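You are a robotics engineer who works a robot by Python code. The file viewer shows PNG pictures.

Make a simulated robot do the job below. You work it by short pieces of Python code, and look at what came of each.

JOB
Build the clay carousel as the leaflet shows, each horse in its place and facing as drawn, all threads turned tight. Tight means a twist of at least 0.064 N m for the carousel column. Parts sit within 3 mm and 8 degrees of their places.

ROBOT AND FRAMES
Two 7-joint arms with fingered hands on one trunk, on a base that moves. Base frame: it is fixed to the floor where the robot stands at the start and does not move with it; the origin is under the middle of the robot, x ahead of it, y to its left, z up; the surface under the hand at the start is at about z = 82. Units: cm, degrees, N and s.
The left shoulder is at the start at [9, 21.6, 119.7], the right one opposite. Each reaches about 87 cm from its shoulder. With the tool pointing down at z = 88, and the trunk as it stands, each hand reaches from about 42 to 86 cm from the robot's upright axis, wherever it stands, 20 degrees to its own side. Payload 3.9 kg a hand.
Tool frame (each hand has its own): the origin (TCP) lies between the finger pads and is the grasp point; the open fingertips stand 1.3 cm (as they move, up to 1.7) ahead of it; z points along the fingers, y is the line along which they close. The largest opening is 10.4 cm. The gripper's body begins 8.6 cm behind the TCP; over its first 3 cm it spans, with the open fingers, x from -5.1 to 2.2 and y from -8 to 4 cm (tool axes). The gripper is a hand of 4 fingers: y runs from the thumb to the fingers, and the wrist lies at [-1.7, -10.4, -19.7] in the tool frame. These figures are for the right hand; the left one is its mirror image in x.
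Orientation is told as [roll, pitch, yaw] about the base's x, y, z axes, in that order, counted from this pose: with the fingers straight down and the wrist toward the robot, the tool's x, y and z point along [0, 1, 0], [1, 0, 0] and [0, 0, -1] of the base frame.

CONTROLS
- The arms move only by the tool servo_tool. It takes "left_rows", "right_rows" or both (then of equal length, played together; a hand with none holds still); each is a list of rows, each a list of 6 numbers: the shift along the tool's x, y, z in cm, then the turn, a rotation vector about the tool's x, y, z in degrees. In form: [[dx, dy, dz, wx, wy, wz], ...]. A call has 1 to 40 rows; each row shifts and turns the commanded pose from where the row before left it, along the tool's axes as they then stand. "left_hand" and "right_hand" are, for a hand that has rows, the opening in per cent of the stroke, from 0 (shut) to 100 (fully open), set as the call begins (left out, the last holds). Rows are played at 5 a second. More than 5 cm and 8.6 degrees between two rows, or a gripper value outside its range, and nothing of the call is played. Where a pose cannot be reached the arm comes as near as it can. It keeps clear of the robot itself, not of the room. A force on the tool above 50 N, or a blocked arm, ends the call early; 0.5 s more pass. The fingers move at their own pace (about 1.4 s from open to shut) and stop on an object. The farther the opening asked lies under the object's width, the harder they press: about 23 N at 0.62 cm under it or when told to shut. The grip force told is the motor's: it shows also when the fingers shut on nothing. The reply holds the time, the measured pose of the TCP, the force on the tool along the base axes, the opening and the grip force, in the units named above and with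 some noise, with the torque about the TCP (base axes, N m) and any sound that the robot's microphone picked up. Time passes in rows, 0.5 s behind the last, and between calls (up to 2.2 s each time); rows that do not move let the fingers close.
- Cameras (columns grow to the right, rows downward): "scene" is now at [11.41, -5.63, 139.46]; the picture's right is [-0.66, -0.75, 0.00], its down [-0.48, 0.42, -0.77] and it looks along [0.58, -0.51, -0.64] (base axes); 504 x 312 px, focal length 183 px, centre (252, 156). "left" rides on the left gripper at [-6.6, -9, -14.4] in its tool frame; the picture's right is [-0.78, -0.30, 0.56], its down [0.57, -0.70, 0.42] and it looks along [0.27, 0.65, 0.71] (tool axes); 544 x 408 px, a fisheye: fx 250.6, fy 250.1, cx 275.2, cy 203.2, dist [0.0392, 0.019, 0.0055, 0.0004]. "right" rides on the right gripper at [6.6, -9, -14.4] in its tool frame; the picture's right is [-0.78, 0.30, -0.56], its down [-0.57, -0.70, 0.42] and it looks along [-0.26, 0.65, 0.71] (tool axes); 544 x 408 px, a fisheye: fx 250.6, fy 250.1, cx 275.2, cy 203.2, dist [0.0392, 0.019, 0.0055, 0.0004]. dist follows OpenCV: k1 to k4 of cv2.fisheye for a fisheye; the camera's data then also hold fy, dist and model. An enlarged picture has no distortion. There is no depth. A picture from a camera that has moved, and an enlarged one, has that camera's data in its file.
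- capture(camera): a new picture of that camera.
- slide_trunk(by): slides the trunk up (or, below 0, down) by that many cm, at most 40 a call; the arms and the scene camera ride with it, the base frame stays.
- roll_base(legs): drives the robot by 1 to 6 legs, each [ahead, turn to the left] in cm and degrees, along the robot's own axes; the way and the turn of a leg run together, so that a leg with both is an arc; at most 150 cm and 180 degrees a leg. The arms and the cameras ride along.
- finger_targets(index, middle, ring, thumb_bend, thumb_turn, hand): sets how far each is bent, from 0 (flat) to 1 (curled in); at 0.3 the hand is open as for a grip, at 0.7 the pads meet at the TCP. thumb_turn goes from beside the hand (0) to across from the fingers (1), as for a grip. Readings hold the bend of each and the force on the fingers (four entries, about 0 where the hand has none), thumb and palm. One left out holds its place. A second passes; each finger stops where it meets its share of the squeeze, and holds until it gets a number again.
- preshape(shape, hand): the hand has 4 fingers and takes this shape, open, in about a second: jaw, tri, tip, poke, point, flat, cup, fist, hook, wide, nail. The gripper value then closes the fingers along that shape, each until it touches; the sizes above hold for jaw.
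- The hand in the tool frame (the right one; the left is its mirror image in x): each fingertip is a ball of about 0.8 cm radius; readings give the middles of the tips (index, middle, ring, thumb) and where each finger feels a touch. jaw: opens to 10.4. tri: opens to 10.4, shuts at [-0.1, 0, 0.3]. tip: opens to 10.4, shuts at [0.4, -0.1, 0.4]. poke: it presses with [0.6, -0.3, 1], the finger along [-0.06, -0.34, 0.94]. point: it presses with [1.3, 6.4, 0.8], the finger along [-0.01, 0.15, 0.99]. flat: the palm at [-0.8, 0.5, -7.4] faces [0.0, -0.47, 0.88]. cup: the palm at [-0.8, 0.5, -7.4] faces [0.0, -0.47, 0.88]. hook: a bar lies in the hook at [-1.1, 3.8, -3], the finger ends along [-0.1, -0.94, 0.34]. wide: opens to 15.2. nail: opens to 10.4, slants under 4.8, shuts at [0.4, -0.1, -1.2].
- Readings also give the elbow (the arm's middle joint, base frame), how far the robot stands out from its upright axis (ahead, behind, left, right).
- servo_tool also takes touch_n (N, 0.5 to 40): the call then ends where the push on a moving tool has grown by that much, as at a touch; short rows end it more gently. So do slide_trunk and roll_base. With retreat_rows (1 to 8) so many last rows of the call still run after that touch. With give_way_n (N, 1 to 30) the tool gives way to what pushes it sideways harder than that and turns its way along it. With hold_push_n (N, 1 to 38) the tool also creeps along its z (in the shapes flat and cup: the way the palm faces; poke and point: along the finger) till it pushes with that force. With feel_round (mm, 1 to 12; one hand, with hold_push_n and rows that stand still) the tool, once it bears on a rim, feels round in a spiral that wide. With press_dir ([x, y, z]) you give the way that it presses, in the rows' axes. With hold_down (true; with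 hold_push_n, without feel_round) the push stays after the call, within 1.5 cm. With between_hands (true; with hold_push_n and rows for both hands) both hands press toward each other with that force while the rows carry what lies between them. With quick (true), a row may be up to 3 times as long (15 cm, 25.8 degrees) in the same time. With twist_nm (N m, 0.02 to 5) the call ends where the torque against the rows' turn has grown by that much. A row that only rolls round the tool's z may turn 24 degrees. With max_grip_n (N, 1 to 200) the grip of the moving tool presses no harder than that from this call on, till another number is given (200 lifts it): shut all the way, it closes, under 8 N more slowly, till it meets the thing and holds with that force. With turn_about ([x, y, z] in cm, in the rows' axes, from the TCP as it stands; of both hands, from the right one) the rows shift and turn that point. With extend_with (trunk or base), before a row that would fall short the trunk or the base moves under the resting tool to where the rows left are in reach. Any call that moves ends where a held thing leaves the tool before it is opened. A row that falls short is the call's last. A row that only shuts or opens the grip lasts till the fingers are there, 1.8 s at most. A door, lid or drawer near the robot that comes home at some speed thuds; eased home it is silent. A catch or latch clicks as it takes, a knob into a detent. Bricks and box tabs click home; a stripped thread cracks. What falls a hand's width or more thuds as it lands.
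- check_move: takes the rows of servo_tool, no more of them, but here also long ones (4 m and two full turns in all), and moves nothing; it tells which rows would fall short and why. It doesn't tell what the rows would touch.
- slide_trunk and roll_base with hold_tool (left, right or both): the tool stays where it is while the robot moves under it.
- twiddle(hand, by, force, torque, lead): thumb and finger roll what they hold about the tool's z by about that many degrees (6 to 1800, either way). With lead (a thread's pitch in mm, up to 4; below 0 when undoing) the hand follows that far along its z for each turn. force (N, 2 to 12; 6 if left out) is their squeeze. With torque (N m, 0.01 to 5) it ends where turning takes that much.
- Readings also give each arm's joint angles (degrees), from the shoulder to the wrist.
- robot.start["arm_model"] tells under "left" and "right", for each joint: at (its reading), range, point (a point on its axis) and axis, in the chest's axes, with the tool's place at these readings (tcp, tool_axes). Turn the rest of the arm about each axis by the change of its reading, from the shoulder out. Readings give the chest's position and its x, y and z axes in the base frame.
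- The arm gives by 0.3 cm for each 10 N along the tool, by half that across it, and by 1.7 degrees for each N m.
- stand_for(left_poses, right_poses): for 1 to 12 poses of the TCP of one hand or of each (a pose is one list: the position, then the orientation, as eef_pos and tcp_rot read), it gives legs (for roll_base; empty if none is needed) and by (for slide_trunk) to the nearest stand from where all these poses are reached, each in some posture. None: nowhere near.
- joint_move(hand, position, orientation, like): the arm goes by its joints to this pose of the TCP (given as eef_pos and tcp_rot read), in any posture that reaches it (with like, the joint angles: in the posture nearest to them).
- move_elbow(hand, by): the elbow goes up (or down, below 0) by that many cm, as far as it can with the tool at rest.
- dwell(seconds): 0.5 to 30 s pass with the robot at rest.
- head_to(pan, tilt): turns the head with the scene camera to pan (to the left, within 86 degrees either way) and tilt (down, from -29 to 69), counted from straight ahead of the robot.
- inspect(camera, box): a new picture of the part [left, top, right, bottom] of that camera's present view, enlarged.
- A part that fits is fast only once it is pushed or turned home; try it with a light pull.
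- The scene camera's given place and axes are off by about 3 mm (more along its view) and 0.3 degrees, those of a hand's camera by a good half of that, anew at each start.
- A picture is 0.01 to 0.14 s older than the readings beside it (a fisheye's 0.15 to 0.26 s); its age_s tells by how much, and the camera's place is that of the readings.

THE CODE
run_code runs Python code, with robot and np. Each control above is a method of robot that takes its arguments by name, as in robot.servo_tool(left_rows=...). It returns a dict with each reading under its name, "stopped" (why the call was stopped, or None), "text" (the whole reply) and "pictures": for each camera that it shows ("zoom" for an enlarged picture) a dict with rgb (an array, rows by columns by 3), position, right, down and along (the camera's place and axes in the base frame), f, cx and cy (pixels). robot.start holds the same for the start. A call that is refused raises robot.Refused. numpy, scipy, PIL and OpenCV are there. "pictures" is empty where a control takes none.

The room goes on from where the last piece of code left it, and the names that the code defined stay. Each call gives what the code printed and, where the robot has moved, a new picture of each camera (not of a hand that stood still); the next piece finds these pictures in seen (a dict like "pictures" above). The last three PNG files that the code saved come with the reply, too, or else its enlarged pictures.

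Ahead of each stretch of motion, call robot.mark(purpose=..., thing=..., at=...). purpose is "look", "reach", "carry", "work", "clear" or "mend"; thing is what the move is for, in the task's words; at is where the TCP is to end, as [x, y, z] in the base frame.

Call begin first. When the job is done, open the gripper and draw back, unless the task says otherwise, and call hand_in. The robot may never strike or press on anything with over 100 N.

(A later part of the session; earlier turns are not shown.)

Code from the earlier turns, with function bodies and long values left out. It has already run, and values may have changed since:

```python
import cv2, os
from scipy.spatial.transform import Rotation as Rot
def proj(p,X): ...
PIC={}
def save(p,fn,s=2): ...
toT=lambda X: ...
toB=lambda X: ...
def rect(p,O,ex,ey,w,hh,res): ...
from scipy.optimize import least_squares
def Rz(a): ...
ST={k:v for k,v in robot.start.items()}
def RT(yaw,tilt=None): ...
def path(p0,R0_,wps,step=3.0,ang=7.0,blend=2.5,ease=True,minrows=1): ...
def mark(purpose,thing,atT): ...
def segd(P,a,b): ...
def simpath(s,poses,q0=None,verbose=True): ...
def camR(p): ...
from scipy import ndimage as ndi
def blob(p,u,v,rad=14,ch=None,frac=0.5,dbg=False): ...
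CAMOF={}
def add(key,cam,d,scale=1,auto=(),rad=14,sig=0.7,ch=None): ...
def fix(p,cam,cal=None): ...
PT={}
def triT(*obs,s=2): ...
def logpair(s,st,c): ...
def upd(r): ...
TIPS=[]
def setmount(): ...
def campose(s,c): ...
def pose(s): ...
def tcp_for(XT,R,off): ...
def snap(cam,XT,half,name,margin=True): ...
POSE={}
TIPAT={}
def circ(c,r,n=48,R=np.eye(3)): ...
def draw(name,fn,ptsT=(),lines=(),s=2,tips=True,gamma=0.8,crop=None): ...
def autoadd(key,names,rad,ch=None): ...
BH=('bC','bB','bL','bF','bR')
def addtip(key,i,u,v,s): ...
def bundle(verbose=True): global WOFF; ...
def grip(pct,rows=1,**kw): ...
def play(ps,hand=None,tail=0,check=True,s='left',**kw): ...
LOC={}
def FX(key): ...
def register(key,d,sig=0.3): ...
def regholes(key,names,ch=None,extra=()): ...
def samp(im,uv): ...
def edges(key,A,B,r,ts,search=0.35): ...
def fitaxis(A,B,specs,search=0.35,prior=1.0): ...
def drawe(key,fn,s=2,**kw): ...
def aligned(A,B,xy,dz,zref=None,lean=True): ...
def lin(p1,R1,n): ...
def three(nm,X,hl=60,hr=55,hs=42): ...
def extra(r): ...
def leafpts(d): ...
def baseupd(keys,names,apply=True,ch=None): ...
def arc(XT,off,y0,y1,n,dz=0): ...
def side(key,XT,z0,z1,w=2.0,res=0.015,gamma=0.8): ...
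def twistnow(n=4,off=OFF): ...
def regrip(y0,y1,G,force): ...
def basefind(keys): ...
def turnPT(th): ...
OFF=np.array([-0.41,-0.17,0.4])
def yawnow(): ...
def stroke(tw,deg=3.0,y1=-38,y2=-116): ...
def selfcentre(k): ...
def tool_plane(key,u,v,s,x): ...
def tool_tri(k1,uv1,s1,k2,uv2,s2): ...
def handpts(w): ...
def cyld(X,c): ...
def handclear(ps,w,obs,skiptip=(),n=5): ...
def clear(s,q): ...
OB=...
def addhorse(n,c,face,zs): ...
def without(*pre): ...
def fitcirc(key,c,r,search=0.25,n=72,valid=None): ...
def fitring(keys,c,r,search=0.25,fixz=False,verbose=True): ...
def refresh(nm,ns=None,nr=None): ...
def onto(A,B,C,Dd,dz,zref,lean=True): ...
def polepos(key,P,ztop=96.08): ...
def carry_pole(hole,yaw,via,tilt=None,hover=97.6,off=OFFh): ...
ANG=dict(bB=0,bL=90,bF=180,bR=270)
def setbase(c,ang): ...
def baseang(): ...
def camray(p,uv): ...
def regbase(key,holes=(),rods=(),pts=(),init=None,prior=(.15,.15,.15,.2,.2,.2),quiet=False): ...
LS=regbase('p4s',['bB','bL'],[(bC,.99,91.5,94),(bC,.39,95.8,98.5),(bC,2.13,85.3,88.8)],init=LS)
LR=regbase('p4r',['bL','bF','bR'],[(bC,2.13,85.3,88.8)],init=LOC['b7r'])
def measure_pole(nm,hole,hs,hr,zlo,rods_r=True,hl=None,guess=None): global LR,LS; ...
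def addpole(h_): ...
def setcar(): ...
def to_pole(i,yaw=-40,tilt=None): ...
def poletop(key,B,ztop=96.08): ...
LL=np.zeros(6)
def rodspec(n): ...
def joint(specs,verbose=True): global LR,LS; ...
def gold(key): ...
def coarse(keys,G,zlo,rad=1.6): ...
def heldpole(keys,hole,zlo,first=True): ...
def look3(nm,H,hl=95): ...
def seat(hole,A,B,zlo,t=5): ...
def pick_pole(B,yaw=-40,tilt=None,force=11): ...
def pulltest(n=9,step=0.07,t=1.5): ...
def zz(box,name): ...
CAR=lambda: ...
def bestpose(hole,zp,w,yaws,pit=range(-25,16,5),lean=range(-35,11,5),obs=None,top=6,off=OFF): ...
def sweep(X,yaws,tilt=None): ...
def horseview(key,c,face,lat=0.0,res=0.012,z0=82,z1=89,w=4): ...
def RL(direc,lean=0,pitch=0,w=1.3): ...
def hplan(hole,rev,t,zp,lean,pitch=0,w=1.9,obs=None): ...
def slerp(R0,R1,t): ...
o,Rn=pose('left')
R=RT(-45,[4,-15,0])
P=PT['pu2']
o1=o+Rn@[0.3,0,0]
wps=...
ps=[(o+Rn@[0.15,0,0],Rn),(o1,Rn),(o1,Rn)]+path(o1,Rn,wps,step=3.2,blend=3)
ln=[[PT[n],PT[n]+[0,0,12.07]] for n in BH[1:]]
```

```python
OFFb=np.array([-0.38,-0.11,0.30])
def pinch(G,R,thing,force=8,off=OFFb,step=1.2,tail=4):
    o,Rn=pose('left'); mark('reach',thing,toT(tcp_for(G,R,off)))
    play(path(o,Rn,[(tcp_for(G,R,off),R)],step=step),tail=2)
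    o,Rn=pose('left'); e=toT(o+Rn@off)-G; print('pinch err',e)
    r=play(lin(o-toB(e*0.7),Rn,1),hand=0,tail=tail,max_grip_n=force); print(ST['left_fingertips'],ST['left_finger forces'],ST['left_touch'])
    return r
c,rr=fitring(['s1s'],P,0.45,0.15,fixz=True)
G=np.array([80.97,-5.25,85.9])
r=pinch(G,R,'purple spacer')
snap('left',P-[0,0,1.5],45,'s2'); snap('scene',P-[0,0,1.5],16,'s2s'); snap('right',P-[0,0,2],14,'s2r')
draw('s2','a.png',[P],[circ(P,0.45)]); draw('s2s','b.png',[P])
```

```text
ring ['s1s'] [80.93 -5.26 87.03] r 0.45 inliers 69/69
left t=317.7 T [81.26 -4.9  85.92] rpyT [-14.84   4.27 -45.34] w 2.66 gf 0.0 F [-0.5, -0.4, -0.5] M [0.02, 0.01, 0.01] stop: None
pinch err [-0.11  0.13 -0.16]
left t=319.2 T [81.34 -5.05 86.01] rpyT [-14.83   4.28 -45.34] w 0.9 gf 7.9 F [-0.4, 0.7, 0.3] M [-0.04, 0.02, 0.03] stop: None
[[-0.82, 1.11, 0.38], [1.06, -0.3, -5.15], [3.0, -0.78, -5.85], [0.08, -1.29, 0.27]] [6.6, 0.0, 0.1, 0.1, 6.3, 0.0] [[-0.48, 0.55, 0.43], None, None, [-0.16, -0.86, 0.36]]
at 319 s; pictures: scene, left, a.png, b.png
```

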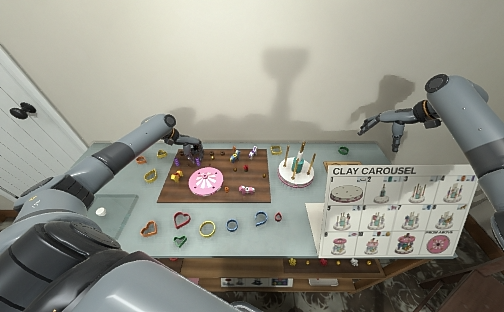

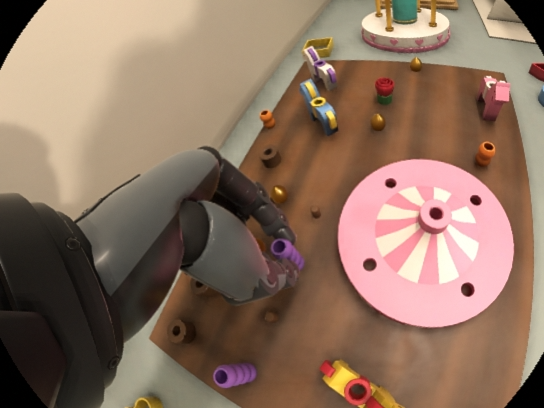

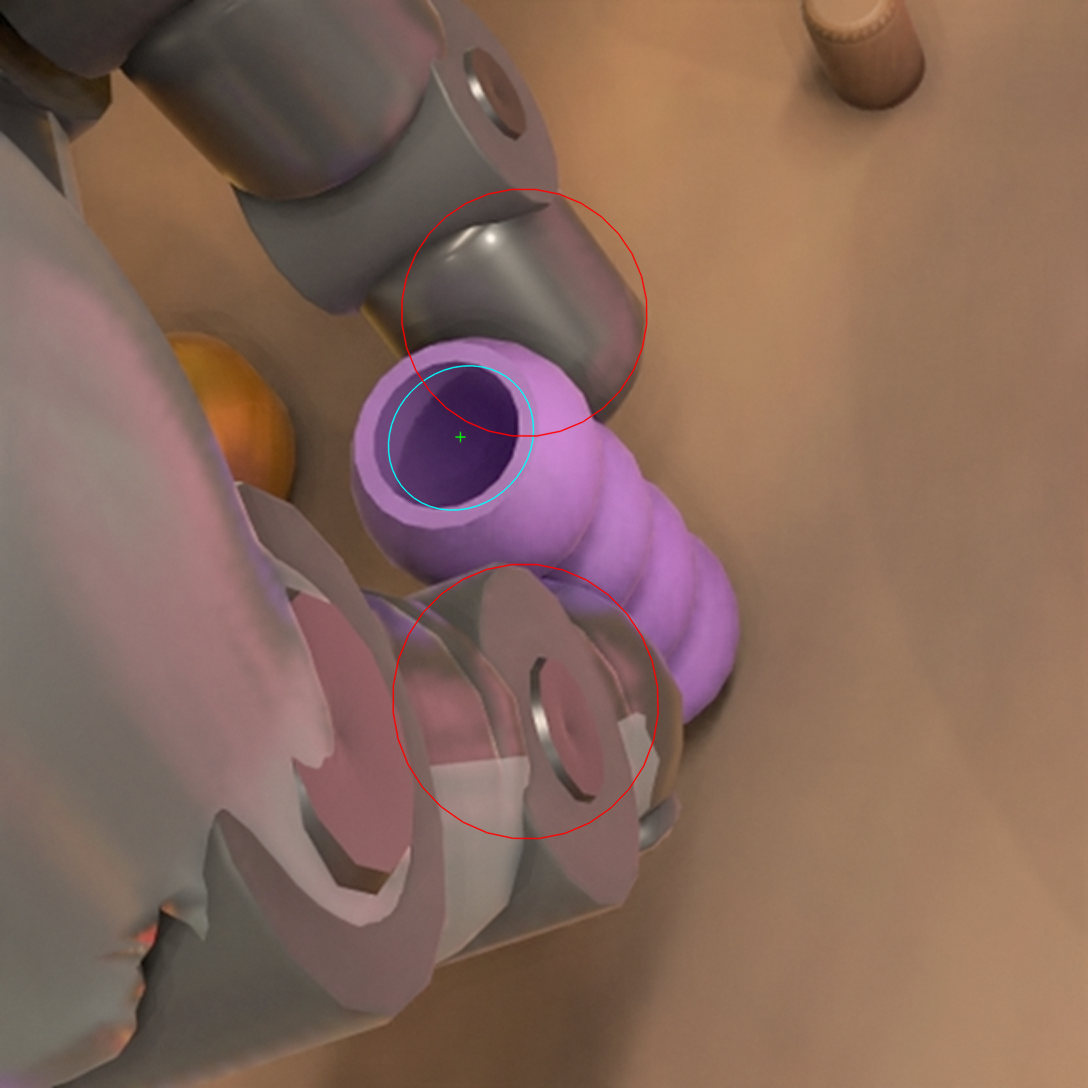

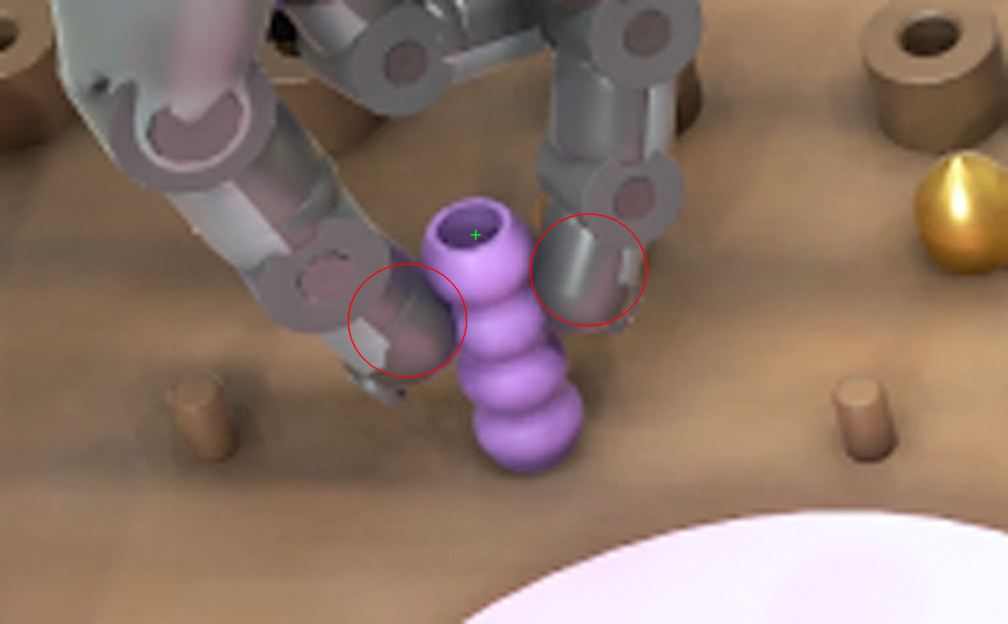

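```python
def like(key,col):
    im=ndi.gaussian_filter(np.array(PIC[key]['rgb'],float),(0.8,0.8,0))+3; r,g,b=im[...,0],im[...,1],im[...,2]
    if col=='pu': return np.clip((np.minimum(r,b)/g-1.03)/0.16,0,1)
    if col=='or': return np.clip((r/g-1.36)/0.2,0,1)*np.clip((r/b-1.8)/0.5,0,1)
def beadcont(p,a,d,n,m=40):
    """silhouette points and outward normals (3D, base frame) of a bead with foot a, axis d, n lobes"""
    C=[a+d*(0.56+1.12*i) for i in range(n)]; out=[]
    for i,c in enumerate(C):
        v=c-p['position']; v/=np.linalg.norm(v); e1=np.cross(v,d); e1/=np.linalg.norm(e1); e2=np.cross(v,e1)
        for t in np.arange(m)*2*np.pi/m:
            nn=e1*np.cos(t)+e2*np.sin(t); X=c+0.76*nn
            if abs((X-c)@d)>0.45: continue
            rv=(X-p['position']); rv/=np.linalg.norm(rv)
            if any(np.linalg.norm(np.cross(c2-X,rv))<0.78 for j,c2 in enumerate(C) if j!=i): continue
            out.append((i,X,nn))
    return out
def occl(key,X):
    if key not in POSE: return False
    o,R=POSE[key]; t=TIPAT[key]; Ph,_=handpts(max(0,t[0][1]-t[3][1]-1.53)); C=Ph[:,:3]@R.T+o; c=FX(key)['position']; v=X-c; L=np.linalg.norm(v); v=v/L
    return bool(((np.linalg.norm(np.cross(C-c,v),axis=1)<Ph[:,3]+0.12)&((C-c)@v<L+0.3)).any())
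def fitbead(keys,A,d,n,col,srch=(0.6,0.3,0.15),files='abc'):
    a=toB(A); d=toB(d); d=d/np.linalg.norm(d); L={k:like(k,col) for k in keys}
    for se in srch:
        E=[]; ds=np.arange(-se,se,0.01)
        for k in keys:
            p=FX(k); Hh,W=L[k].shape
            for i,X,nn in beadcont(p,a,d,n):
                uv=proj(p,X+ds[:,None]*nn)
                if uv.min()<1 or uv[:,0].max()>W-1 or uv[:,1].max()>Hh-1 or occl(k,X): continue
                s=ndi.map_coordinates(L[k],[uv[:,1]-0.5,uv[:,0]-0.5],order=1); j=np.nonzero((s[:-1]>=0.5)&(s[1:]<0.5))[0]
                if len(j): j=j[np.abs(ds[j]).argmin()]; rv=X+ds[j]*nn-p['position']; E.append((k,i,p['position'],rv/np.linalg.norm(rv),uv[j]))
        O=np.array([e[2] for e in E]);V=np.array([e[3] for e in E]);I=np.array([e[1] for e in E]); K=np.array([keys.index(e[0]) for e in E]); a0,d0=a.copy(),d.copy()
        def f(x):
            dd=d0+[x[3],x[4],0]; dd=dd/np.linalg.norm(dd); C=a0+x[:3]+dd*(0.56+1.12*I[:,None])
            return np.r_[(np.linalg.norm(np.cross(C-O,V),axis=1)-0.76-x[5:][K])/0.02,x[:3]/0.5,x[3:5]/0.08,x[5:]/0.02]
        s=least_squares(f,np.zeros(5+len(keys)),loss='cauchy'); a=a0+s.x[:3]; d=d0+[s.x[3],s.x[4],0]; d/=np.linalg.norm(d)
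    A=toT(a); dT=toT(d); B=A+dT*1.12*n
    print('bead foot',A,'lean',np.degrees(dT[:2]),'n',np.bincount(K,minlength=len(keys)),'mad',[round(float(np.median(np.abs(s.fun[:len(E)][K==i]))*0.02),3) for i in range(len(keys)) if (K==i).any()],'dr',s.x[5:].round(2))
    ims=[]
    for k in keys:
        p=FX(k); sc=500/PIC[k]['rgb'].shape[0]; im=draw(k,None,[PT[h]+[0,0,12.07] for h in BH[1:]],[[A,B],circ(B,0.45)],s=sc,tips=False)
        for e in E:
            if e[0]==k: cv2.circle(im,tuple(int(round(t*sc)) for t in e[4]),1,(255,255,0),-1)
        ims.append(im[:500, max(0,(im.shape[1]-500)//2):][:, :500])
    save(np.hstack(ims),'a.png',1.0)
    return A,B
def carry_to(hole,R,below,thing,off=OFFb,gap=0.8,via=(),lift=2.5,w=1.3):
    o,Rn=pose('left'); H=PT[hole]; G0=toT(o+Rn@off); zh=96.4+gap+below
    pts=[np.r_[G0[:2],G0[2]+6]]+[np.array(v,float) for v in via]; dd=(pts[-1]-H)[:2]; dd/=np.linalg.norm(dd)
    pts+=[np.r_[H[:2]+dd*(11 if not via else 3),zh+1.5],np.r_[H[:2],zh+1.2],np.r_[H[:2],zh]]
    L=np.r_[0,np.cumsum([np.linalg.norm(a-b) for a,b in zip(pts,pts[1:])])]; wps=[]
    for X,l in zip(pts,L): Rv=slerp(Rn,R,min(1,l/L[-2])); wps.append((tcp_for(X,Rv,off),Rv))
    ps=[(o+[0,0,z],Rn) for z in (0.4,1.1,2.0)]+path(o+[0,0,2.0],Rn,wps,step=2.8,blend=3.5)
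    G=np.array([toT(p+Rr@off) for p,Rr in ps[3:]])
    dmin={k:min(cyld(G-[0,0,dz],c).min() for dz in (0,below/2,below-0.75))-0.76 for k,c in OB.items()}
    print(len(ps),'load',sorted([(round(float(v),1),k) for k,v in dmin.items()])[:4],'hand',handclear(ps[3:],w,OB,n=3)); simpath('left',ps)
    mark('carry',thing,toT(ps[-1][0]))
    r=play(ps,tail=2); print(ST['left_finger forces']); return r
def lookbead(nm,hole,n,col,below,off=OFFb,specs=None,reg=True):
    H=PT[hole]; o,Rn=pose('left'); G=toT(o+Rn@off)
    if reg: look3(nm,H); joint({nm+k:([],v) for k,v in specs.items()})
    X=G-[0,0,below*0.7]; three(nm+'z',X,55,30,16)
    for k in ('','s','r'): LOC[nm+'z'+k]=LOC[nm+k] if nm+k in LOC else {'':LL,'s':LS,'r':LR}[k]
    A,B=fitbead([nm+'z',nm+'zs',nm+'zr'],G-[0,0,below],[0,0,1],n,col); print('foot - pole top',(A-PT[hole]-[0,0,12.07]).round(2))
    return A,B
OB.pop('pu2')
r=carry_to('bB',R,3.4,'purple spacer'); assert not r['stopped']
A,B=lookbead('t1','bB',4,'pu',3.4,specs={'s':['bB','bF','bL','pin'],'r':['bF','bR','bL','pin'],'':['bF','bL','bB','pin']})
```

```text
22 load [(0.7, 'PbB'), (2.7, 'f1'), (3.1, 'board'), (3.4, 'roof')] hand {'PbB': (3.4, 'indeT'), 'pin': (3.42, 'indeT'), 'f1': (4.18, 'indeT')}
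ikerr 0.02 {'fore': 16.3, 'wr': 17.8, 'hand': 21.1, 'cam': 16.5, 'fing': 19.7, 'parts': 12.2, 'wall': 14.6, 'elbowdeg': 80.2} q [ 50.  43. -38.  90.  65. -69.  26.]
left t=324.1 T [ 79.59 -43.39 101.01] rpyT [-15.03   3.28 -45.36] w 0.92 gf 8.2 F [0.5, -0.1, 0.2] M [-0.02, -0.01, 0.03] stop: None
[6.7, 0.1, 0.1, 0.0, 6.7, 0.1]
  t1s [ 0.01 -0.02  0.04  0.02 -0.02  0.03] px [] rods 42 mad 0.008
  t1r [-0.55 -0.12 -0.17 -0.03  0.66  0.01] px [] rods 42 mad 0.004
  t1 [ 0.05  0.05 -0.05  0.02  0.04  0.07] px [] rods 42 mad 0.006
base [ 76.83 -48.43] angle 65.27
bead foot [ 79.26 -43.61  97.65] lean [-3.63  0.6 ] n [ 0 46 49] mad [0.016, 0.051] dr [ 0.   -0.02  0.02]
foot - pole top [0.25 0.1  1.25]
at 324 s; pictures: scene, left, a.png
```

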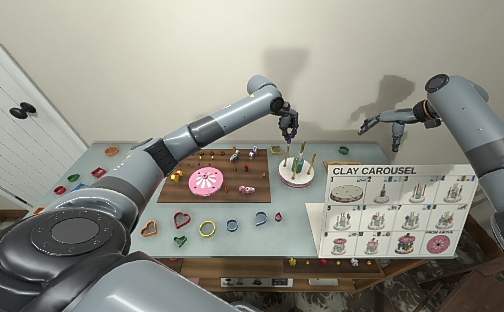

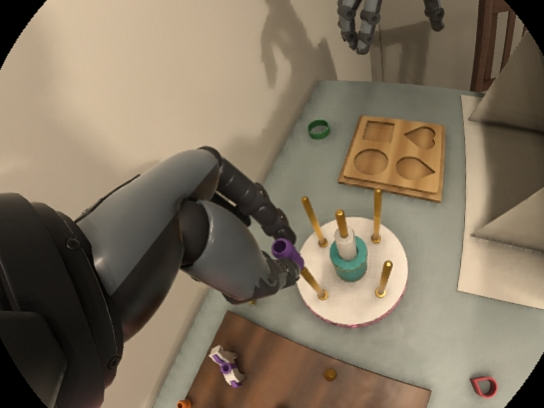

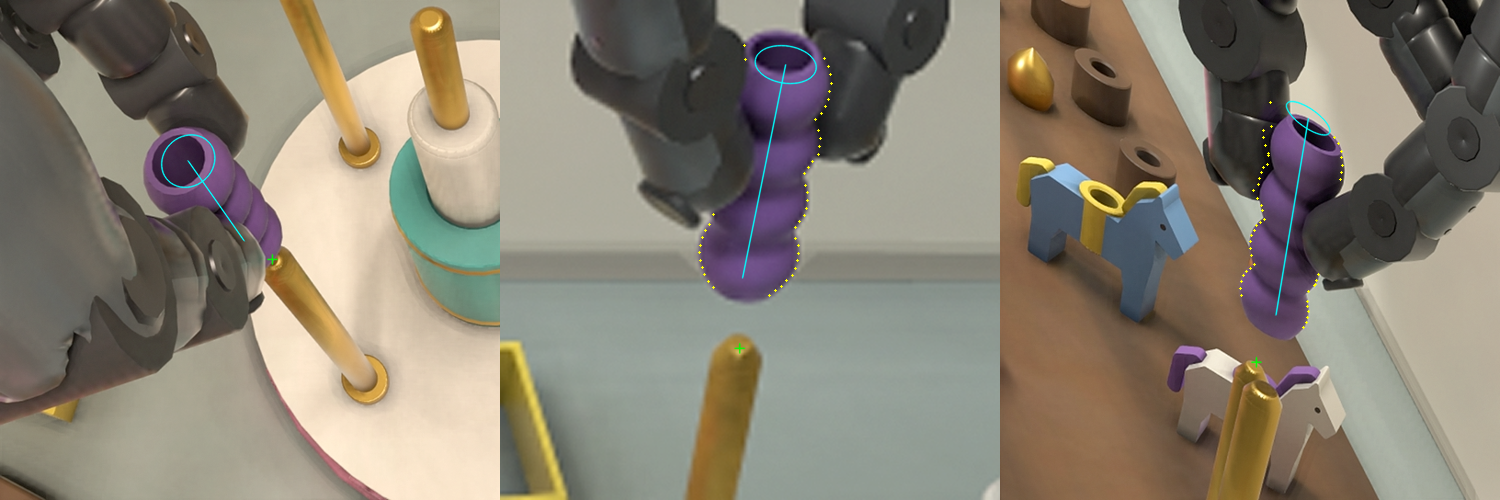

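```python
def occl(key,X):
    if key not in POSE: return False
    o,R=POSE[key]; t=TIPAT[key]; Ph,N=handpts(max(0,t[0][1]-t[3][1]-1.53)); Ph=Ph[~np.isin(N,['cam','wris'])]; C=Ph[:,:3]@R.T+o; c=FX(key)['position']; v=X-c; L=np.linalg.norm(v); v=v/L
    return bool(((np.linalg.norm(np.cross(C-c,v),axis=1)<Ph[:,3]+0.05)&((C-c)@v<L)&((C-c)@v>0)).any())
def fitbead(keys,A,d,n,col,srch=(0.6,0.3,0.15)):
    a=toB(A); d=toB(d); d=d/np.linalg.norm(d); L={k:like(k,col) for k in keys}; nk=len(keys); dz=np.zeros(nk)
    sz=np.array([{'left':0.03,'scene':0.1,'right':0.3}[CAMOF[k]] for k in keys])
    for se in srch:
        E=[]; ds=np.arange(-se,se,0.01)
        for ki,k in enumerate(keys):
            p=FX(k); Hh,W=L[k].shape
            for i,X,nn in beadcont(p,a+[0,0,dz[ki]],d,n):
                uv=proj(p,X+ds[:,None]*nn)
                if uv.min()<1 or uv[:,0].max()>W-1 or uv[:,1].max()>Hh-1 or occl(k,X): continue
                s=ndi.map_coordinates(L[k],[uv[:,1]-0.5,uv[:,0]-0.5],order=1); j=np.nonzero((s[:-1]>=0.5)&(s[1:]<0.5))[0]
                if len(j): j=j[np.abs(ds[j]).argmin()]; rv=X+ds[j]*nn-p['position']; E.append((k,i,p['position'],rv/np.linalg.norm(rv),uv[j]))
        O=np.array([e[2] for e in E]);V=np.array([e[3] for e in E]);I=np.array([e[1] for e in E]); K=np.array([keys.index(e[0]) for e in E]); a0,d0=a.copy(),d.copy()
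        def f(x):
            dd=d0+[x[3],x[4],0]; dd=dd/np.linalg.norm(dd); C=a0+x[:3]+dd*(0.56+1.12*I[:,None])+np.outer(x[5+nk:][K],[0,0,1])
            return np.r_[(np.linalg.norm(np.cross(C-O,V),axis=1)-0.76-x[5:5+nk][K])/0.025,x[:3]/0.5,x[3:5]/0.1,x[5:5+nk]/0.02,x[5+nk:]/sz]
        s=least_squares(f,np.r_[np.zeros(5+nk),dz],loss='soft_l1'); a=a0+s.x[:3]; d=d0+[s.x[3],s.x[4],0]; d/=np.linalg.norm(d); dz=s.x[5+nk:]
    A=toT(a); dT=toT(d); B=A+dT*1.12*n
    print('bead foot',A,'lean',np.degrees(dT[:2]),'n',np.bincount(K,minlength=nk),'mad',[round(float(np.median(np.abs(s.fun[:len(E)][K==i]))*0.025),3) for i in range(nk) if (K==i).any()],'dr',s.x[5:5+nk].round(2),'dz',dz.round(2))
    ims=[]
    for ki,k in enumerate(keys):
        p=FX(k); sc=500/PIC[k]['rgb'].shape[0]; up=np.array([0,0,dz[ki]]); im=draw(k,None,[PT[h]+[0,0,12.07] for h in BH[1:]],[[A+up,B+up],circ(B+up,0.45)],s=sc,tips=False)
        for e in E:
            if e[0]==k: cv2.circle(im,tuple(int(round(t*sc)) for t in e[4]),1,(255,255,0),-1)
        ims.append(im[:500, max(0,(im.shape[1]-500)//2):][:, :500])
    save(np.hstack(ims),'a.png',1.0)
    return A,B
A,B=fitbead(['t1z','t1zs','t1zr'],A,[0,0,1],4,'pu'); H=PT['bB']; print(A-H-[0,0,12.07])
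save(np.hstack([side('t1zs',H,94,102.5,w=1.5),side('t1zr',H,94,102.5,w=1.5)]),'b.png',1.6)
```

```text
bead foot [ 79.16 -43.6   97.68] lean [-0.79  0.89] n [43 44 53] mad [0.008, 0.012, 0.019] dr [-0.   -0.01 -0.  ] dz [-0.    0.07 -0.25]
[0.15 0.11 1.28]
at 324 s; pictures: a.png, b.png
```

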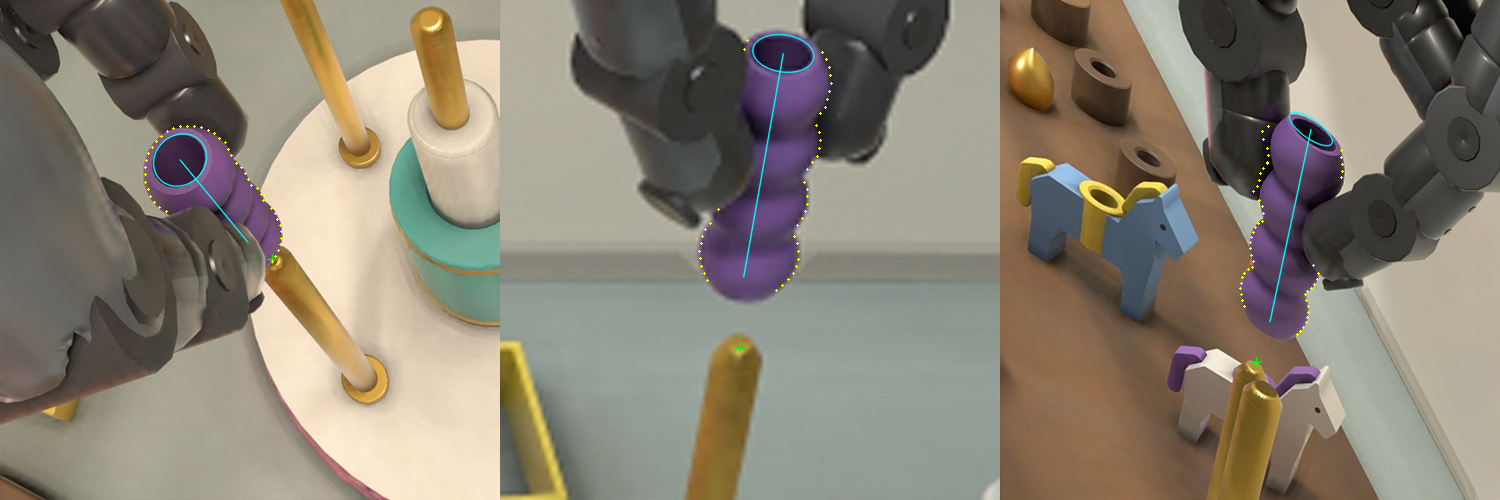

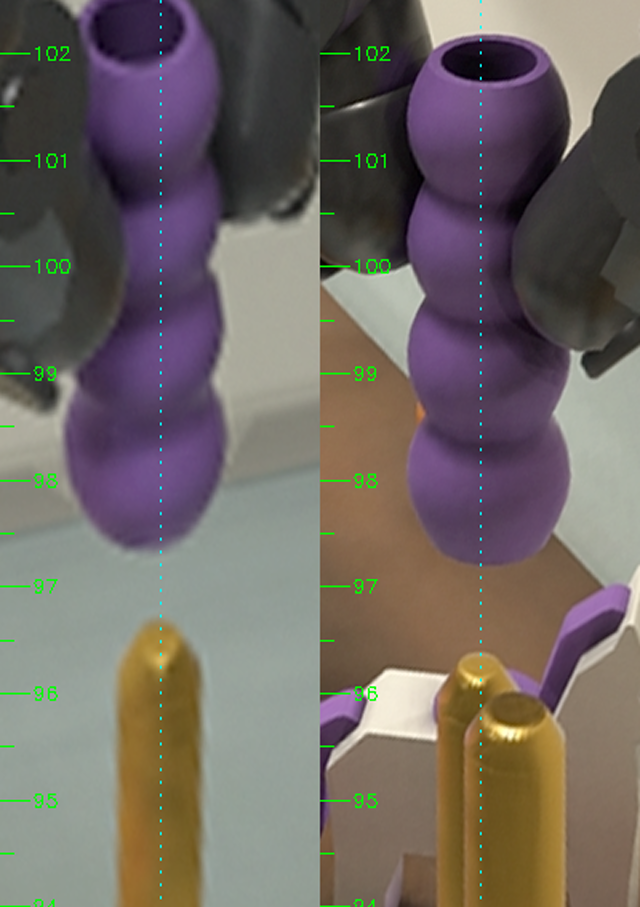

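```python
def thread(hole,A,B,zend,thing,touch=3.0,lean=True,bias=(0,0)):
    H=PT[hole]+[bias[0],bias[1],0]; gap=A[2]-96.4; p1,R1=aligned(A,B,H,-(gap-0.5),None,lean); z0=pose('left')[0][2]
    tot=96.9-zend; zs=[0.3,0.6,0.9,1.3]; n=int(np.ceil((tot-1.3-0.6)/0.5)); zs+=list(np.linspace(1.3,tot-0.6,n+1)[1:])+[tot-0.3,tot]
    ps=lin(p1,R1,2)+[(p1-[0,0,z],R1) for z in zs]
    mark('carry',thing,toT(ps[-1][0]))
    r=play(ps,touch_n=touch); print('foot now at z %.2f'%(A[2]-(z0-pose('left')[0][2])),ST['left_finger forces']); return r
r=thread('bB',A,B,84.5,'purple spacer')
three('u1',H+[0,0,4],70,45,30); LOC['u1s']=LS; LOC['u1r']=LR
draw('u1s','a.png',[H],tips=False,s=2.4); draw('u1r','b.png',[H],tips=False,s=1.6); draw('u1','c.png',[H],tips=False,s=1.6)
```

```text
left t=330.9 T [ 79.35 -43.64  88.25] rpyT [-15.1    4.45 -45.36] w 1.05 gf 7.6 F [0.2, -0.6, 0.3] M [-0.02, -0.01, -0.01] stop: stopped in row 30 (left hand): the force on the tool changed by as much as was asked; the commanded pose now lies on the row's line, as far along as the tool got
["stopped in row 30 (left hand): the force on the tool changed by as much as was asked; the commanded pose now lies on the row's line, as far along as the tool got"]
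foot now at z 84.92 [7.6, 0.0, 0.0, 0.1, 7.9, 0.0]
at 331 s; pictures: scene, left, a.png, b.png, c.png
```

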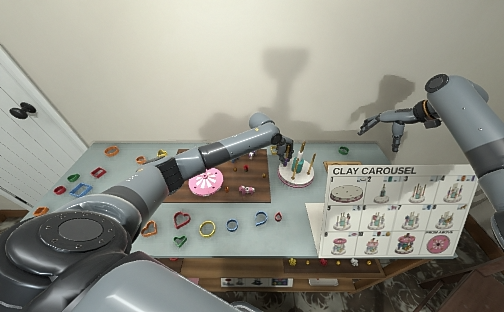

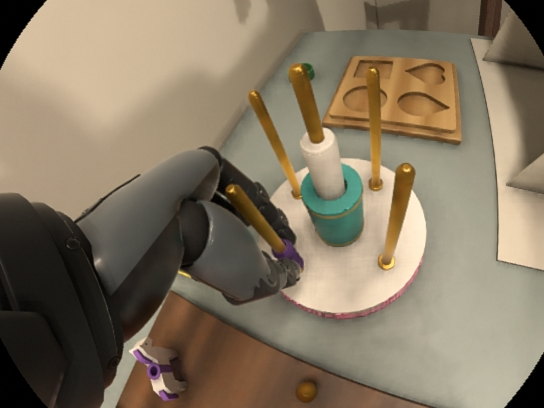

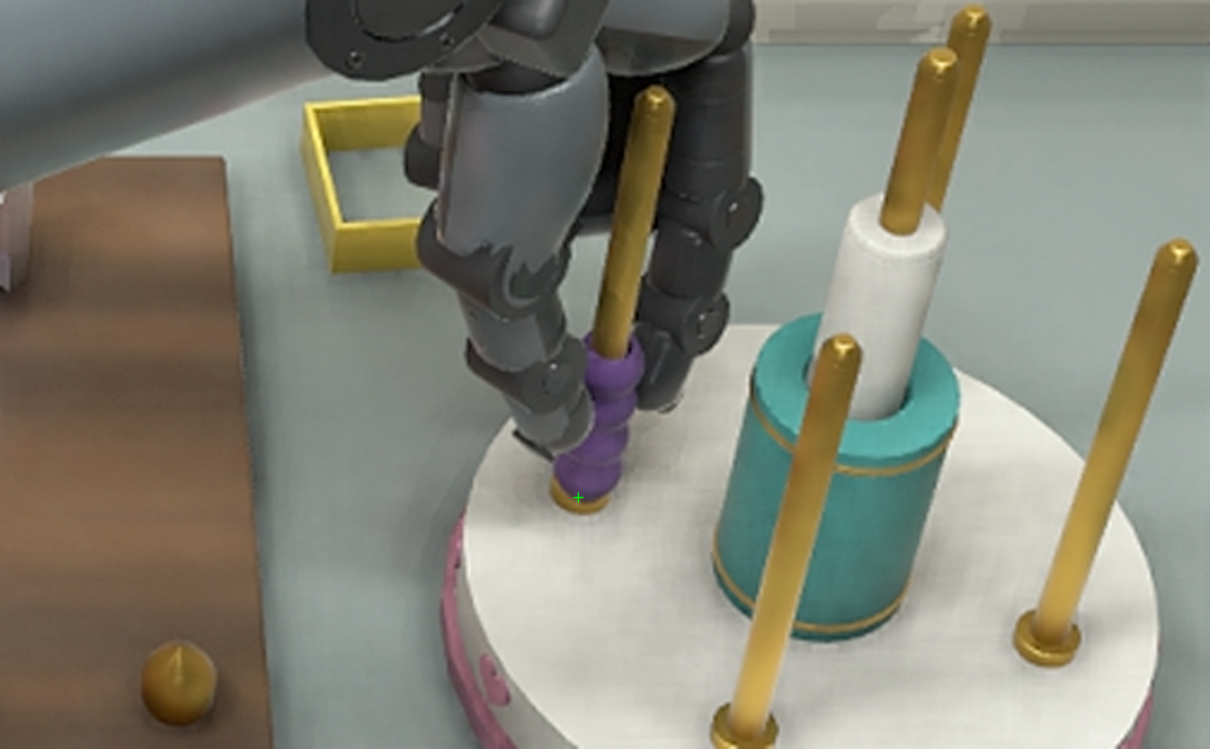

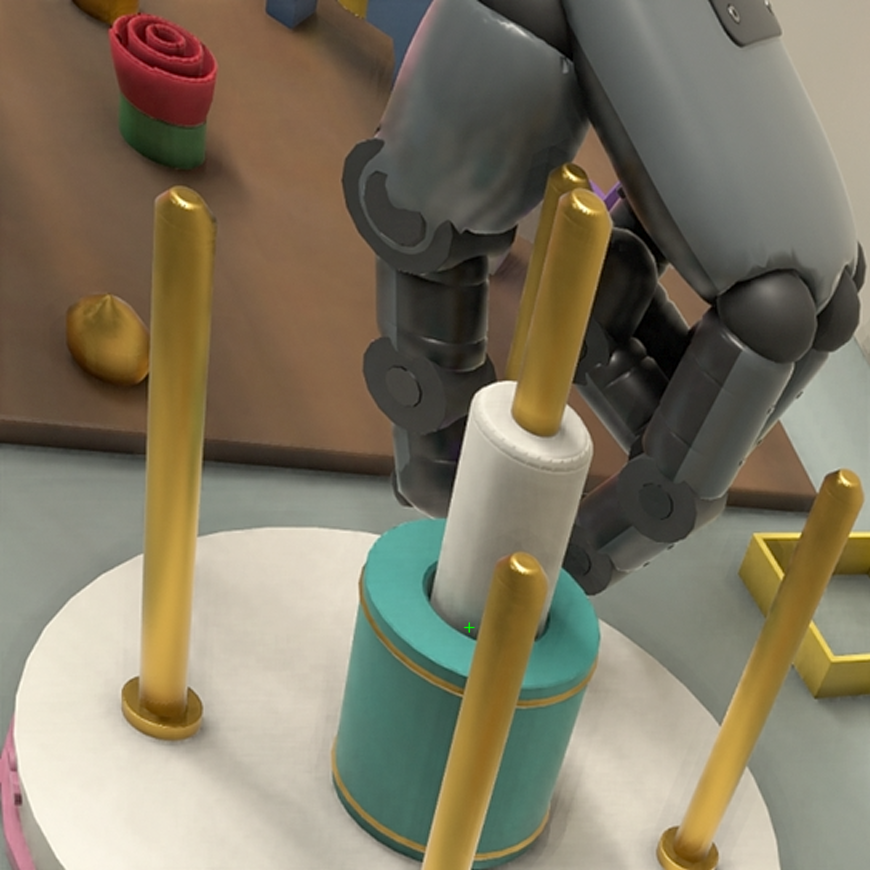

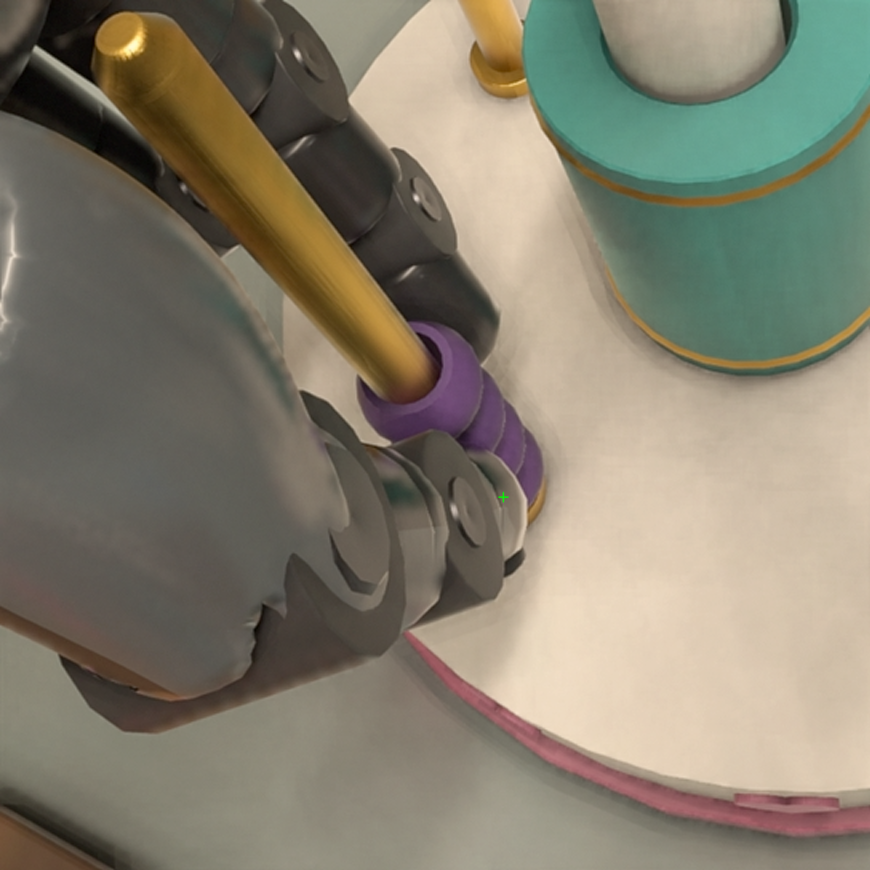

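```python
def bplan(hole,direc,lean,zp,pitch=0,w=1.9):
    R=RL(direc,lean,pitch); H=PT[hole]
    ps=[(tcp_for([H[0],H[1],z],R,OFFb),R) for z in np.arange(zp,99.5,1.0)]
    return ps,handclear(ps,w,CAR(),skiptip=('P'+hole,),n=3)
for hole,zps,dirs in (('bF',(88.1,89,90,91),(-60,-75,-135,-150,-165)),('bL',(86.3,88,90),(-20,-10,0,10,-140,-160)),('bR',(85.8,),(-90,-105,-120))):
    for zp in zps:
        for d in dirs:
            res=[(list(bplan(hole,d,l,zp)[1].values())[0][0],l) for l in range(-36,9,4)]
            v,l=max(res,key=lambda a:min(a[0],0.8)-0.003*abs(a[1]))
            if v>0.2:
                ps,c=bplan(hole,d,l,zp); o,Rn=pose('left'); q,wst,e=simpath('left',path(o+[0,0,12],Rn,[ps[-1],ps[0]]),verbose=False)
                print(hole,zp,d,l,c,'e%.1f'%e,{k:round(float(wst[k]),1) for k in('fore','cam','parts','wall','elbowdeg')})
```

```text
bF 88.1 -150 -36 {'drum': (0.71, 'thum'), 'PbF': (1.08, 'inde'), 'PbR': (1.78, 'thum')} e11.9 {'fore': 6.6, 'cam': 14.2, 'parts': 3.7, 'wall': 7.7, 'elbowdeg': 30.2}
bF 88.1 -165 -20 {'drum': (1.04, 'thum'), 'PbF': (1.04, 'inde'), 'PbR': (2.08, 'thum')} e8.2 {'fore': 3.9, 'cam': 16.0, 'parts': 4.1, 'wall': 8.1, 'elbowdeg': 7.4}
bF 89 -150 -36 {'drum': (0.71, 'thum'), 'PbF': (1.08, 'inde'), 'PbR': (1.78, 'thum')} e10.5 {'fore': 6.9, 'cam': 13.8, 'parts': 4.4, 'wall': 7.9, 'elbowdeg': 34.1}
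bF 89 -165 -16 {'drum': (0.94, 'thum'), 'PbF': (1.03, 'inde'), 'PbR': (1.96, 'thum')} e8.0 {'fore': 5.3, 'cam': 16.4, 'parts': 4.8, 'wall': 8.5, 'elbowdeg': 15.4}
bF 90 -135 -36 {'drum': (0.3, 'thumT'), 'PbF': (1.08, 'inde'), 'shaft': (1.1, 'thum')} e9.9 {'fore': 7.6, 'cam': 14.5, 'parts': 4.9, 'wall': 7.9, 'elbowdeg': 14.7}
bF 90 -150 -36 {'drum': (0.75, 'thumT'), 'PbF': (1.08, 'inde'), 'PbR': (1.78, 'thum')} e11.0 {'fore': 6.6, 'cam': 14.5, 'parts': 5.5, 'wall': 7.6, 'elbowdeg': 22.9}
bF 90 -165 -12 {'PbF': (1.01, 'mid'), 'drum': (1.03, 'thumT'), 'PbR': (1.87, 'thum')} e6.5 {'fore': 6.7, 'cam': 16.3, 'parts': 5.7, 'wall': 8.5, 'elbowdeg': 22.6}
bF 91 -60 0 {'pin': (0.25, 'palm'), 'PbF': (0.28, 'mid'), 'shaft': (0.34, 'ring')} e0.0 {'fore': 0.4, 'cam': 4.3, 'parts': 8.0, 'wall': 17.5, 'elbowdeg': 86.4}
bF 91 -75 -4 {'pin': (0.45, 'palm'), 'PbF': (0.54, 'mid'), 'shaft': (1.06, 'ring')} e0.0 {'fore': 4.0, 'cam': 6.4, 'parts': 6.9, 'wall': 17.1, 'elbowdeg': 82.7}
bF 91 -135 -24 {'drum': (0.68, 'thumT'), 'shaft': (0.77, 'thum'), 'PbF': (1.05, 'inde')} e6.1 {'fore': 9.1, 'cam': 14.7, 'parts': 5.8, 'wall': 8.7, 'elbowdeg': 31.5}
bF 91 -150 -12 {'drum': (0.92, 'thumT'), 'shaft': (0.98, 'thum'), 'PbF': (1.01, 'mid')} e4.7 {'fore': 8.7, 'cam': 16.2, 'parts': 6.2, 'wall': 9.1, 'elbowdeg': 32.7}
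bF 91 -165 -12 {'PbF': (1.01, 'mid'), 'drum': (1.29, 'thumT'), 'PbR': (1.87, 'thum')} e6.6 {'fore': 7.6, 'cam': 16.3, 'parts': 6.6, 'wall': 8.5, 'elbowdeg': 30.0}
bL 86.3 0 -36 {'drum': (0.63, 'inde'), 'PbL': (1.08, 'inde'), 'base': (1.11, 'indeT')} e0.0 {'fore': 4.7, 'cam': 6.4, 'parts': 9.9, 'wall': 17.2, 'elbowdeg': 91.4}
bL 86.3 10 -20 {'drum': (0.86, 'inde'), 'PbL': (1.04, 'inde'), 'base': (1.11, 'thumT')} e0.0 {'fore': -1.2, 'cam': 6.0, 'parts': 8.5, 'wall': 17.3, 'elbowdeg': 91.4}
bL 88 0 -36 {'drum': (0.63, 'inde'), 'PbL': (1.08, 'inde'), 'shaft': (1.76, 'inde')} e0.0 {'fore': 4.7, 'cam': 6.4, 'parts': 10.6, 'wall': 17.2, 'elbowdeg': 91.4}
bL 88 10 -20 {'drum': (0.86, 'inde'), 'PbL': (1.04, 'inde'), 'shaft': (1.99, 'inde')} e0.0 {'fore': -1.3, 'cam': 5.9, 'parts': 9.5, 'wall': 17.4, 'elbowdeg': 91.5}
bL 90 -10 -28 {'drum': (0.25, 'inde'), 'PbL': (1.06, 'inde'), 'shaft': (1.24, 'inde')} e0.0 {'fore': 4.5, 'cam': 6.0, 'parts': 11.2, 'wall': 17.3, 'elbowdeg': 91.5}
bL 90 0 -36 {'drum': (0.64, 'inde'), 'PbL': (1.08, 'inde'), 'shaft': (1.76, 'inde')} e0.0 {'fore': 4.7, 'cam': 6.4, 'parts': 11.6, 'wall': 17.2, 'elbowdeg': 91.3}
bL 90 10 -12 {'drum': (0.83, 'inde'), 'PbL': (1.01, 'mid'), 'shaft': (1.86, 'inde')} e0.0 {'fore': -3.6, 'cam': 6.3, 'parts': 10.6, 'wall': 17.4, 'elbowdeg': 91.4}
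bR 85.8 -90 -20 {'base': (0.61, 'thumT'), 'PbR': (1.04, 'inde'), 'drum': (1.64, 'thumT')} e3.0 {'fore': 12.4, 'cam': 16.6, 'parts': 4.2, 'wall': 7.2, 'elbowdeg': 17.0}
bR 85.8 -105 -20 {'base': (0.61, 'thumT'), 'PbR': (1.04, 'inde'), 'drum': (2.11, 'thumT')} e5.7 {'fore': 12.8, 'cam': 16.6, 'parts': 4.3, 'wall': 6.6, 'elbowdeg': 24.1}
bR 85.8 -120 -20 {'base': (0.61, 'thumT'), 'PbR': (1.04, 'inde'), 'drum': (2.45, 'indeT')} e7.6 {'fore': 10.6, 'cam': 16.6, 'parts': 4.6, 'wall': 6.9, 'elbowdeg': 8.0}
at 331 s; pictures: none, as the robot has not moved
```

```python
def armchk(ps):
    o,Rn=pose('left'); q,wst,e=simpath('left',path(o+[0,0,12],Rn,[ps[-1],ps[0]]),verbose=False)
    return 'e%.1f'%e,{k:round(float(wst[k]),1) for k in('fore','cam','parts','wall','elbowdeg')}
for d in (-45,-55,-65,-75):
    for l in (-16,-20,-28):
        ps,c=bplan('bR',d,l,85.8); print('bR',d,l,c,armchk(ps))
for nm,hole,rev,t,zp,ls in (('wh','bF',True,1.5,91.2,(0,-5,-10,-20)),('wh','bF',True,1.5,93,(0,-5,-10)),('ph','bR',True,1.5,89.8,(-15,-20,-25)),('bh','bB',False,-1.3,90.5,(-5,-15,-25)),('yh','bL',False,-1.3,88,(-30,-35))):
    for l in ls:
        ps,c=hplan(hole,rev,t,zp,l); print(nm,zp,l,c,armchk(ps))
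print({k:v for k,v in ST.items() if not k.startswith(('left_','right_')) and k!='text'})
```

```text
left (down, up)': [-68.5, 25.5], 'robot x, y, heading': [0.84, -30.35, -48.9], 'stands out': [82.8, 24.4, 43.6, 37.8], 'chest position': [0.45, -30.21, 123.13], 'chest axes': [[0.6587, -0.7524, 0.0001], [0.7524, 0.6587, -0.0001], [0.0, 0.0001, 1.0]], 'head pan, tilt': [24.0, 45.0], 'pictures': {'scene': {'position': array([ 11.41,  -5.63, 139.46]), 'right': array([-0.66, -0.75,  0.  ]), 'down': array([-0.48,  0.42, -0.77]), 'along': array([ 0.58, -0.51, -0.64]), 'f': 182.8, 'cx': 252.0, 'cy': 156.0, 'age_s': 0.12, 'rgb': array([[[153, 165, 167],
        [150, 161, 163],
        [152, 163, 164],
        ...,
        [120, 118, 106],
        [120, 118, 106],
        [120, 118, 105]],

       [[156, 166, 169],
        [155, 166, 169],
        [153, 163, 165],
        ...,
        [120, 119, 106],
        [119, 117, 105],
        [120, 119, 106]],

       [[158, 169, 172],
        [155, 166, 168],
        [154, 164, 167],
        ...,
        [120, 119, 107],
        [120, 119, 107],
        [119, 118, 105]],

       ...,

       [[ 89,  88,  79],
        [ 84,  82,  72],
        [ 68,  65,  56],
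        ...,
        [102, 104, 103],
        [ 29,  26,  22],
        [ 30,  25,  19]],

       [[ 76,  74,  65],
        [ 64,  61,  51],
        [ 61,  57,  48],
        ...,
        [ 36,  35,  32],
        [ 26,  20,  16],
        [ 34,  27,  21]],

       [[ 60,  56,  48],
        [ 59,  55,  45],
        [ 63,  58,  48],
        ...,
        [ 22,  18,  14],
        [ 32,  25,  20],
        [ 33,  24,  18]]], shape=(312, 504, 3), dtype=uint8)}, 'right': {'position': array([ 25.45, -43.35, 120.65]), 'right': array([ 0.3 , -0.78,  0.56]), 'down': array([-0.7 , -0.57, -0.42]), 'along': array([ 0.65, -0.27, -0.71]), 'f': 250.6, 'cx': 275.2, 'cy': 203.2, 'fy': 250.1, 'dist': array([0.04, 0.02, 0.01, 0.  ]), 'model': 'fisheye', 'age_s': 0.227, 'rgb': array([[[0, 0, 2],
        [0, 1, 1],
        [0, 1, 1],
        ...,
        [0, 1, 1],
        [0, 0, 0],
        [1, 1, 0]],

       [[0, 0, 1],
        [0, 0, 0],
        [0, 1, 0],
        ...,
        [0, 0, 0],
        [0, 0, 0],
        [0, 0, 0]],

       [[0, 0, 0],
        [0, 0, 1],
        [0, 0, 0],
        ...,
        [1, 0, 1],
        [0, 0, 0],
        [1, 0, 0]],

       ...,

       [[0, 0, 0],
        [0, 0, 0],
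        [0, 0, 0],
        ...,
        [0, 0, 0],
        [0, 0, 0],
        [0, 0, 1]],

       [[0, 0, 0],
        [0, 0, 0],
        [0, 0, 0],
        ...,
        [0, 0, 0],
        [0, 0, 0],
        [0, 0, 0]],

       [[0, 1, 1],
        [0, 0, 0],
        [0, 0, 0],
        ...,
        [0, 0, 0],
        [0, 1, 1],
        [0, 0, 0]]], shape=(408, 544, 3), dtype=uint8)}, 'left': {'position': array([ 44.17, -10.37, 129.88]), 'right': array([-0.3 , -0.78, -0.56]), 'down': array([-0.7 ,  0.57, -0.42]), 'along': array([ 0.65,  0.26, -0.72]), 'f': 250.6, 'cx': 275.2, 'cy': 203.2, 'fy': 250.1, 'dist': array([0.04, 0.02, 0.01, 0.  ]), 'model': 'fisheye', 'age_s': 0.232, 'rgb': array([[[0, 0, 1],
        [0, 0, 1],
        [0, 0, 1],
        ...,
        [1, 2, 2],
        [0, 1, 0],
        [0, 1, 1]],

       [[0, 0, 0],
        [0, 0, 1],
        [0, 0, 0],
        ...,
        [0, 0, 0],
        [0, 0, 0],
        [0, 0, 0]],

       [[0, 0, 0],
        [0, 0, 0],
        [0, 0, 1],
        ...,
        [0, 0, 0],
        [0, 0, 0],
        [1, 1, 1]],

       ...,

       [[0, 1, 0],
        [0, 1, 1],
        [0, 0, 0],
        ...,
        [1, 1, 0],
        [1, 1, 1],
        [1, 1, 1]],

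       [[0, 0, 0],
        [0, 1, 0],
        [0, 0, 0],
        ...,
        [0, 0, 0],
        [1, 0, 1],
        [0, 0, 0]],

       [[0, 0, 0],
        [0, 1, 0],
        [0, 0, 0],
        ...,
        [0, 0, 0],
        [1, 0, 0],
        [0, 0, 0]]], shape=(408, 544, 3), dtype=uint8)}}, 'arm_model': {'left': {'at': [103.73, 46.78, -66.74, 93.03, -103.61, 89.45, -111.72], 'range': [[-66.0, 170.0], [-23.0, 147.0], [-147.0, 147.0], [2.0, 144.0], [-164.0, 164.0], [-115.0, 115.0], [-172.0, 172.0]], 'point': [[6.98, 15.37, 0.01], [8.98, 21.57, 2.43], [16.31, 25.13, 5.41], [34.44, 30.74, 13.05], [40.3, 21.69, 16.46], [42.73, -2.11, 18.0], [46.04, -2.11, 13.61]], 'axis': [[0.0, -0.9554, -0.2954], [-0.2375, -0.2869, 0.928], [-0.8447, -0.4108, -0.3432], [0.4077, -0.0782, -0.9098], [-0.3018, 0.9288, -0.2151], [0.7417, 0.3705, 0.5591], [-0.6019, -0.0002, 0.7986]], 'slides': [False, False, False, False, False, False, False], 'tcp': [53.17, -3.79, -1.65], 'tool_axes': [[-0.0005, 1.0, -0.0001], [1.0, 0.0005, 0.0001], [0.0001, -0.0001, -1.0]], 'A': array([[ 0.  , -0.96, -0.3 ],
       [-0.24, -0.29,  0.93],
       [-0.84, -0.41, -0.34],
       [ 0.41, -0.08, -0.91],
       [-0.3 ,  0.93, -0.22],
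       [ 0.74,  0.37,  0.56],
       [-0.6 , -0.  ,  0.8 ]]), 'P': array([[ 6.98, 15.37,  0.01],
       [ 8.98, 21.57,  2.43],
       [16.31, 25.13,  5.41],
       [34.44, 30.74, 13.05],
       [40.3 , 21.69, 16.46],
       [42.73, -2.11, 18.  ],
       [46.04, -2.11, 13.61]])}, 'right': {'at': [-35.82, 56.17, 61.9, 134.55, 82.33, -87.03, 7.02], 'range': [[-66.0, 170.0], [-23.0, 147.0], [-147.0, 147.0], [2.0, 144.0], [-164.0, 164.0], [-115.0, 115.0], [-172.0, 172.0]], 'point': [[6.98, -15.34, 0.01], [5.78, -22.17, 0.38], [1.84, -29.0, -3.23], [-5.27, -46.74, -10.55], [4.22, -48.34, -4.61], [23.89, -51.62, 8.71], [27.2, -51.62, 4.32]], 'axis': [[0.0, -0.9553, 0.2957], [-0.8109, 0.173, 0.559], [-0.4549, -0.7873, -0.4162], [-0.5419, -0.1261, 0.8309], [0.8227, 0.1222, 0.5551], [0.0977, -0.9925, 0.0737], [0.6019, -0.0001, -0.7986]], 'slides': [False, False, False, False, False, False, False], 'tcp': [34.33, -49.94, -10.94], 'tool_axes': [[-0.0001, 1.0, -0.0002], [1.0, 0.0001, 0.0001], [0.0001, -0.0002, -1.0]], 'A': array([[ 0.  , -0.96,  0.3 ],
       [-0.81,  0.17,  0.56],
       [-0.45, -0.79, -0.42],
       [-0.54, -0.13,  0.83],
       [ 0.82,  0.12,  0.56],
       [ 0.1 , -0.99,  0.07],
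       [ 0.6 , -0.  , -0.8 ]]), 'P': array([[  6.98, -15.34,   0.01],
       [  5.78, -22.17,   0.38],
       [  1.84, -29.  ,  -3.23],
       [ -5.27, -46.74, -10.55],
       [  4.22, -48.34,  -4.61],
       [ 23.89, -51.62,   8.71],
       [ 27.2 , -51.62,   4.32]])}}, "right joints allow a turn about the tool's z of": [130.0, 0.0], 'stops so far': 1, 'stopped in leg 3': "the robot was blocked (the scanner: something stands in the base's way); the commanded pose is now the measured one", "left joints allow a turn about the tool's z of": [50.0, -110.0], 'stopped in row 11 (left hand)': "the force on the tool changed by as much as was asked; the commanded pose now lies on the row's line, as far along as the tool got", 'fingers rolled': 690.0, 'strokes': 8, 'stopped in row 21 (left hand)': "the force on the tool changed by as much as was asked; the commanded pose now lies on the row's line, as far along as the tool got", 'heard': 'snap', 'stopped in row 14 (left hand)': "the force on the tool changed by as much as was asked; the commanded pose now lies on the row's line, as far along as the tool got", 'stopped in row 4 (left hand)': "the force on the tool changed by as much as was asked; the commanded pose now lies on the row's line, as far along as the tool got", 'stopped in row 15 (left hand)': "the force on the tool changed by as much as was asked; the commanded pose now lies on the row's line, as far along as the tool got", 'stopped in row 5 (left hand)': "the force on the tool changed by as much as was asked; the commanded pose now lies on the row's line, as far along as the tool got", 'stopped in row 6 (left hand)': "the force on the tool changed by as much as was asked; the commanded pose now lies on the row's line, as far along as the tool got", 'stopped in row 1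 (left hand)': 'the held thing left the tool; the commanded pose is now the measured one', 'stopped in row 30 (left hand)': "the force on the tool changed by as much as was asked; the commanded pose now lies on the row's line, as far along as the tool got"}
at 331 s; pictures: none, as the robot has not moved
```

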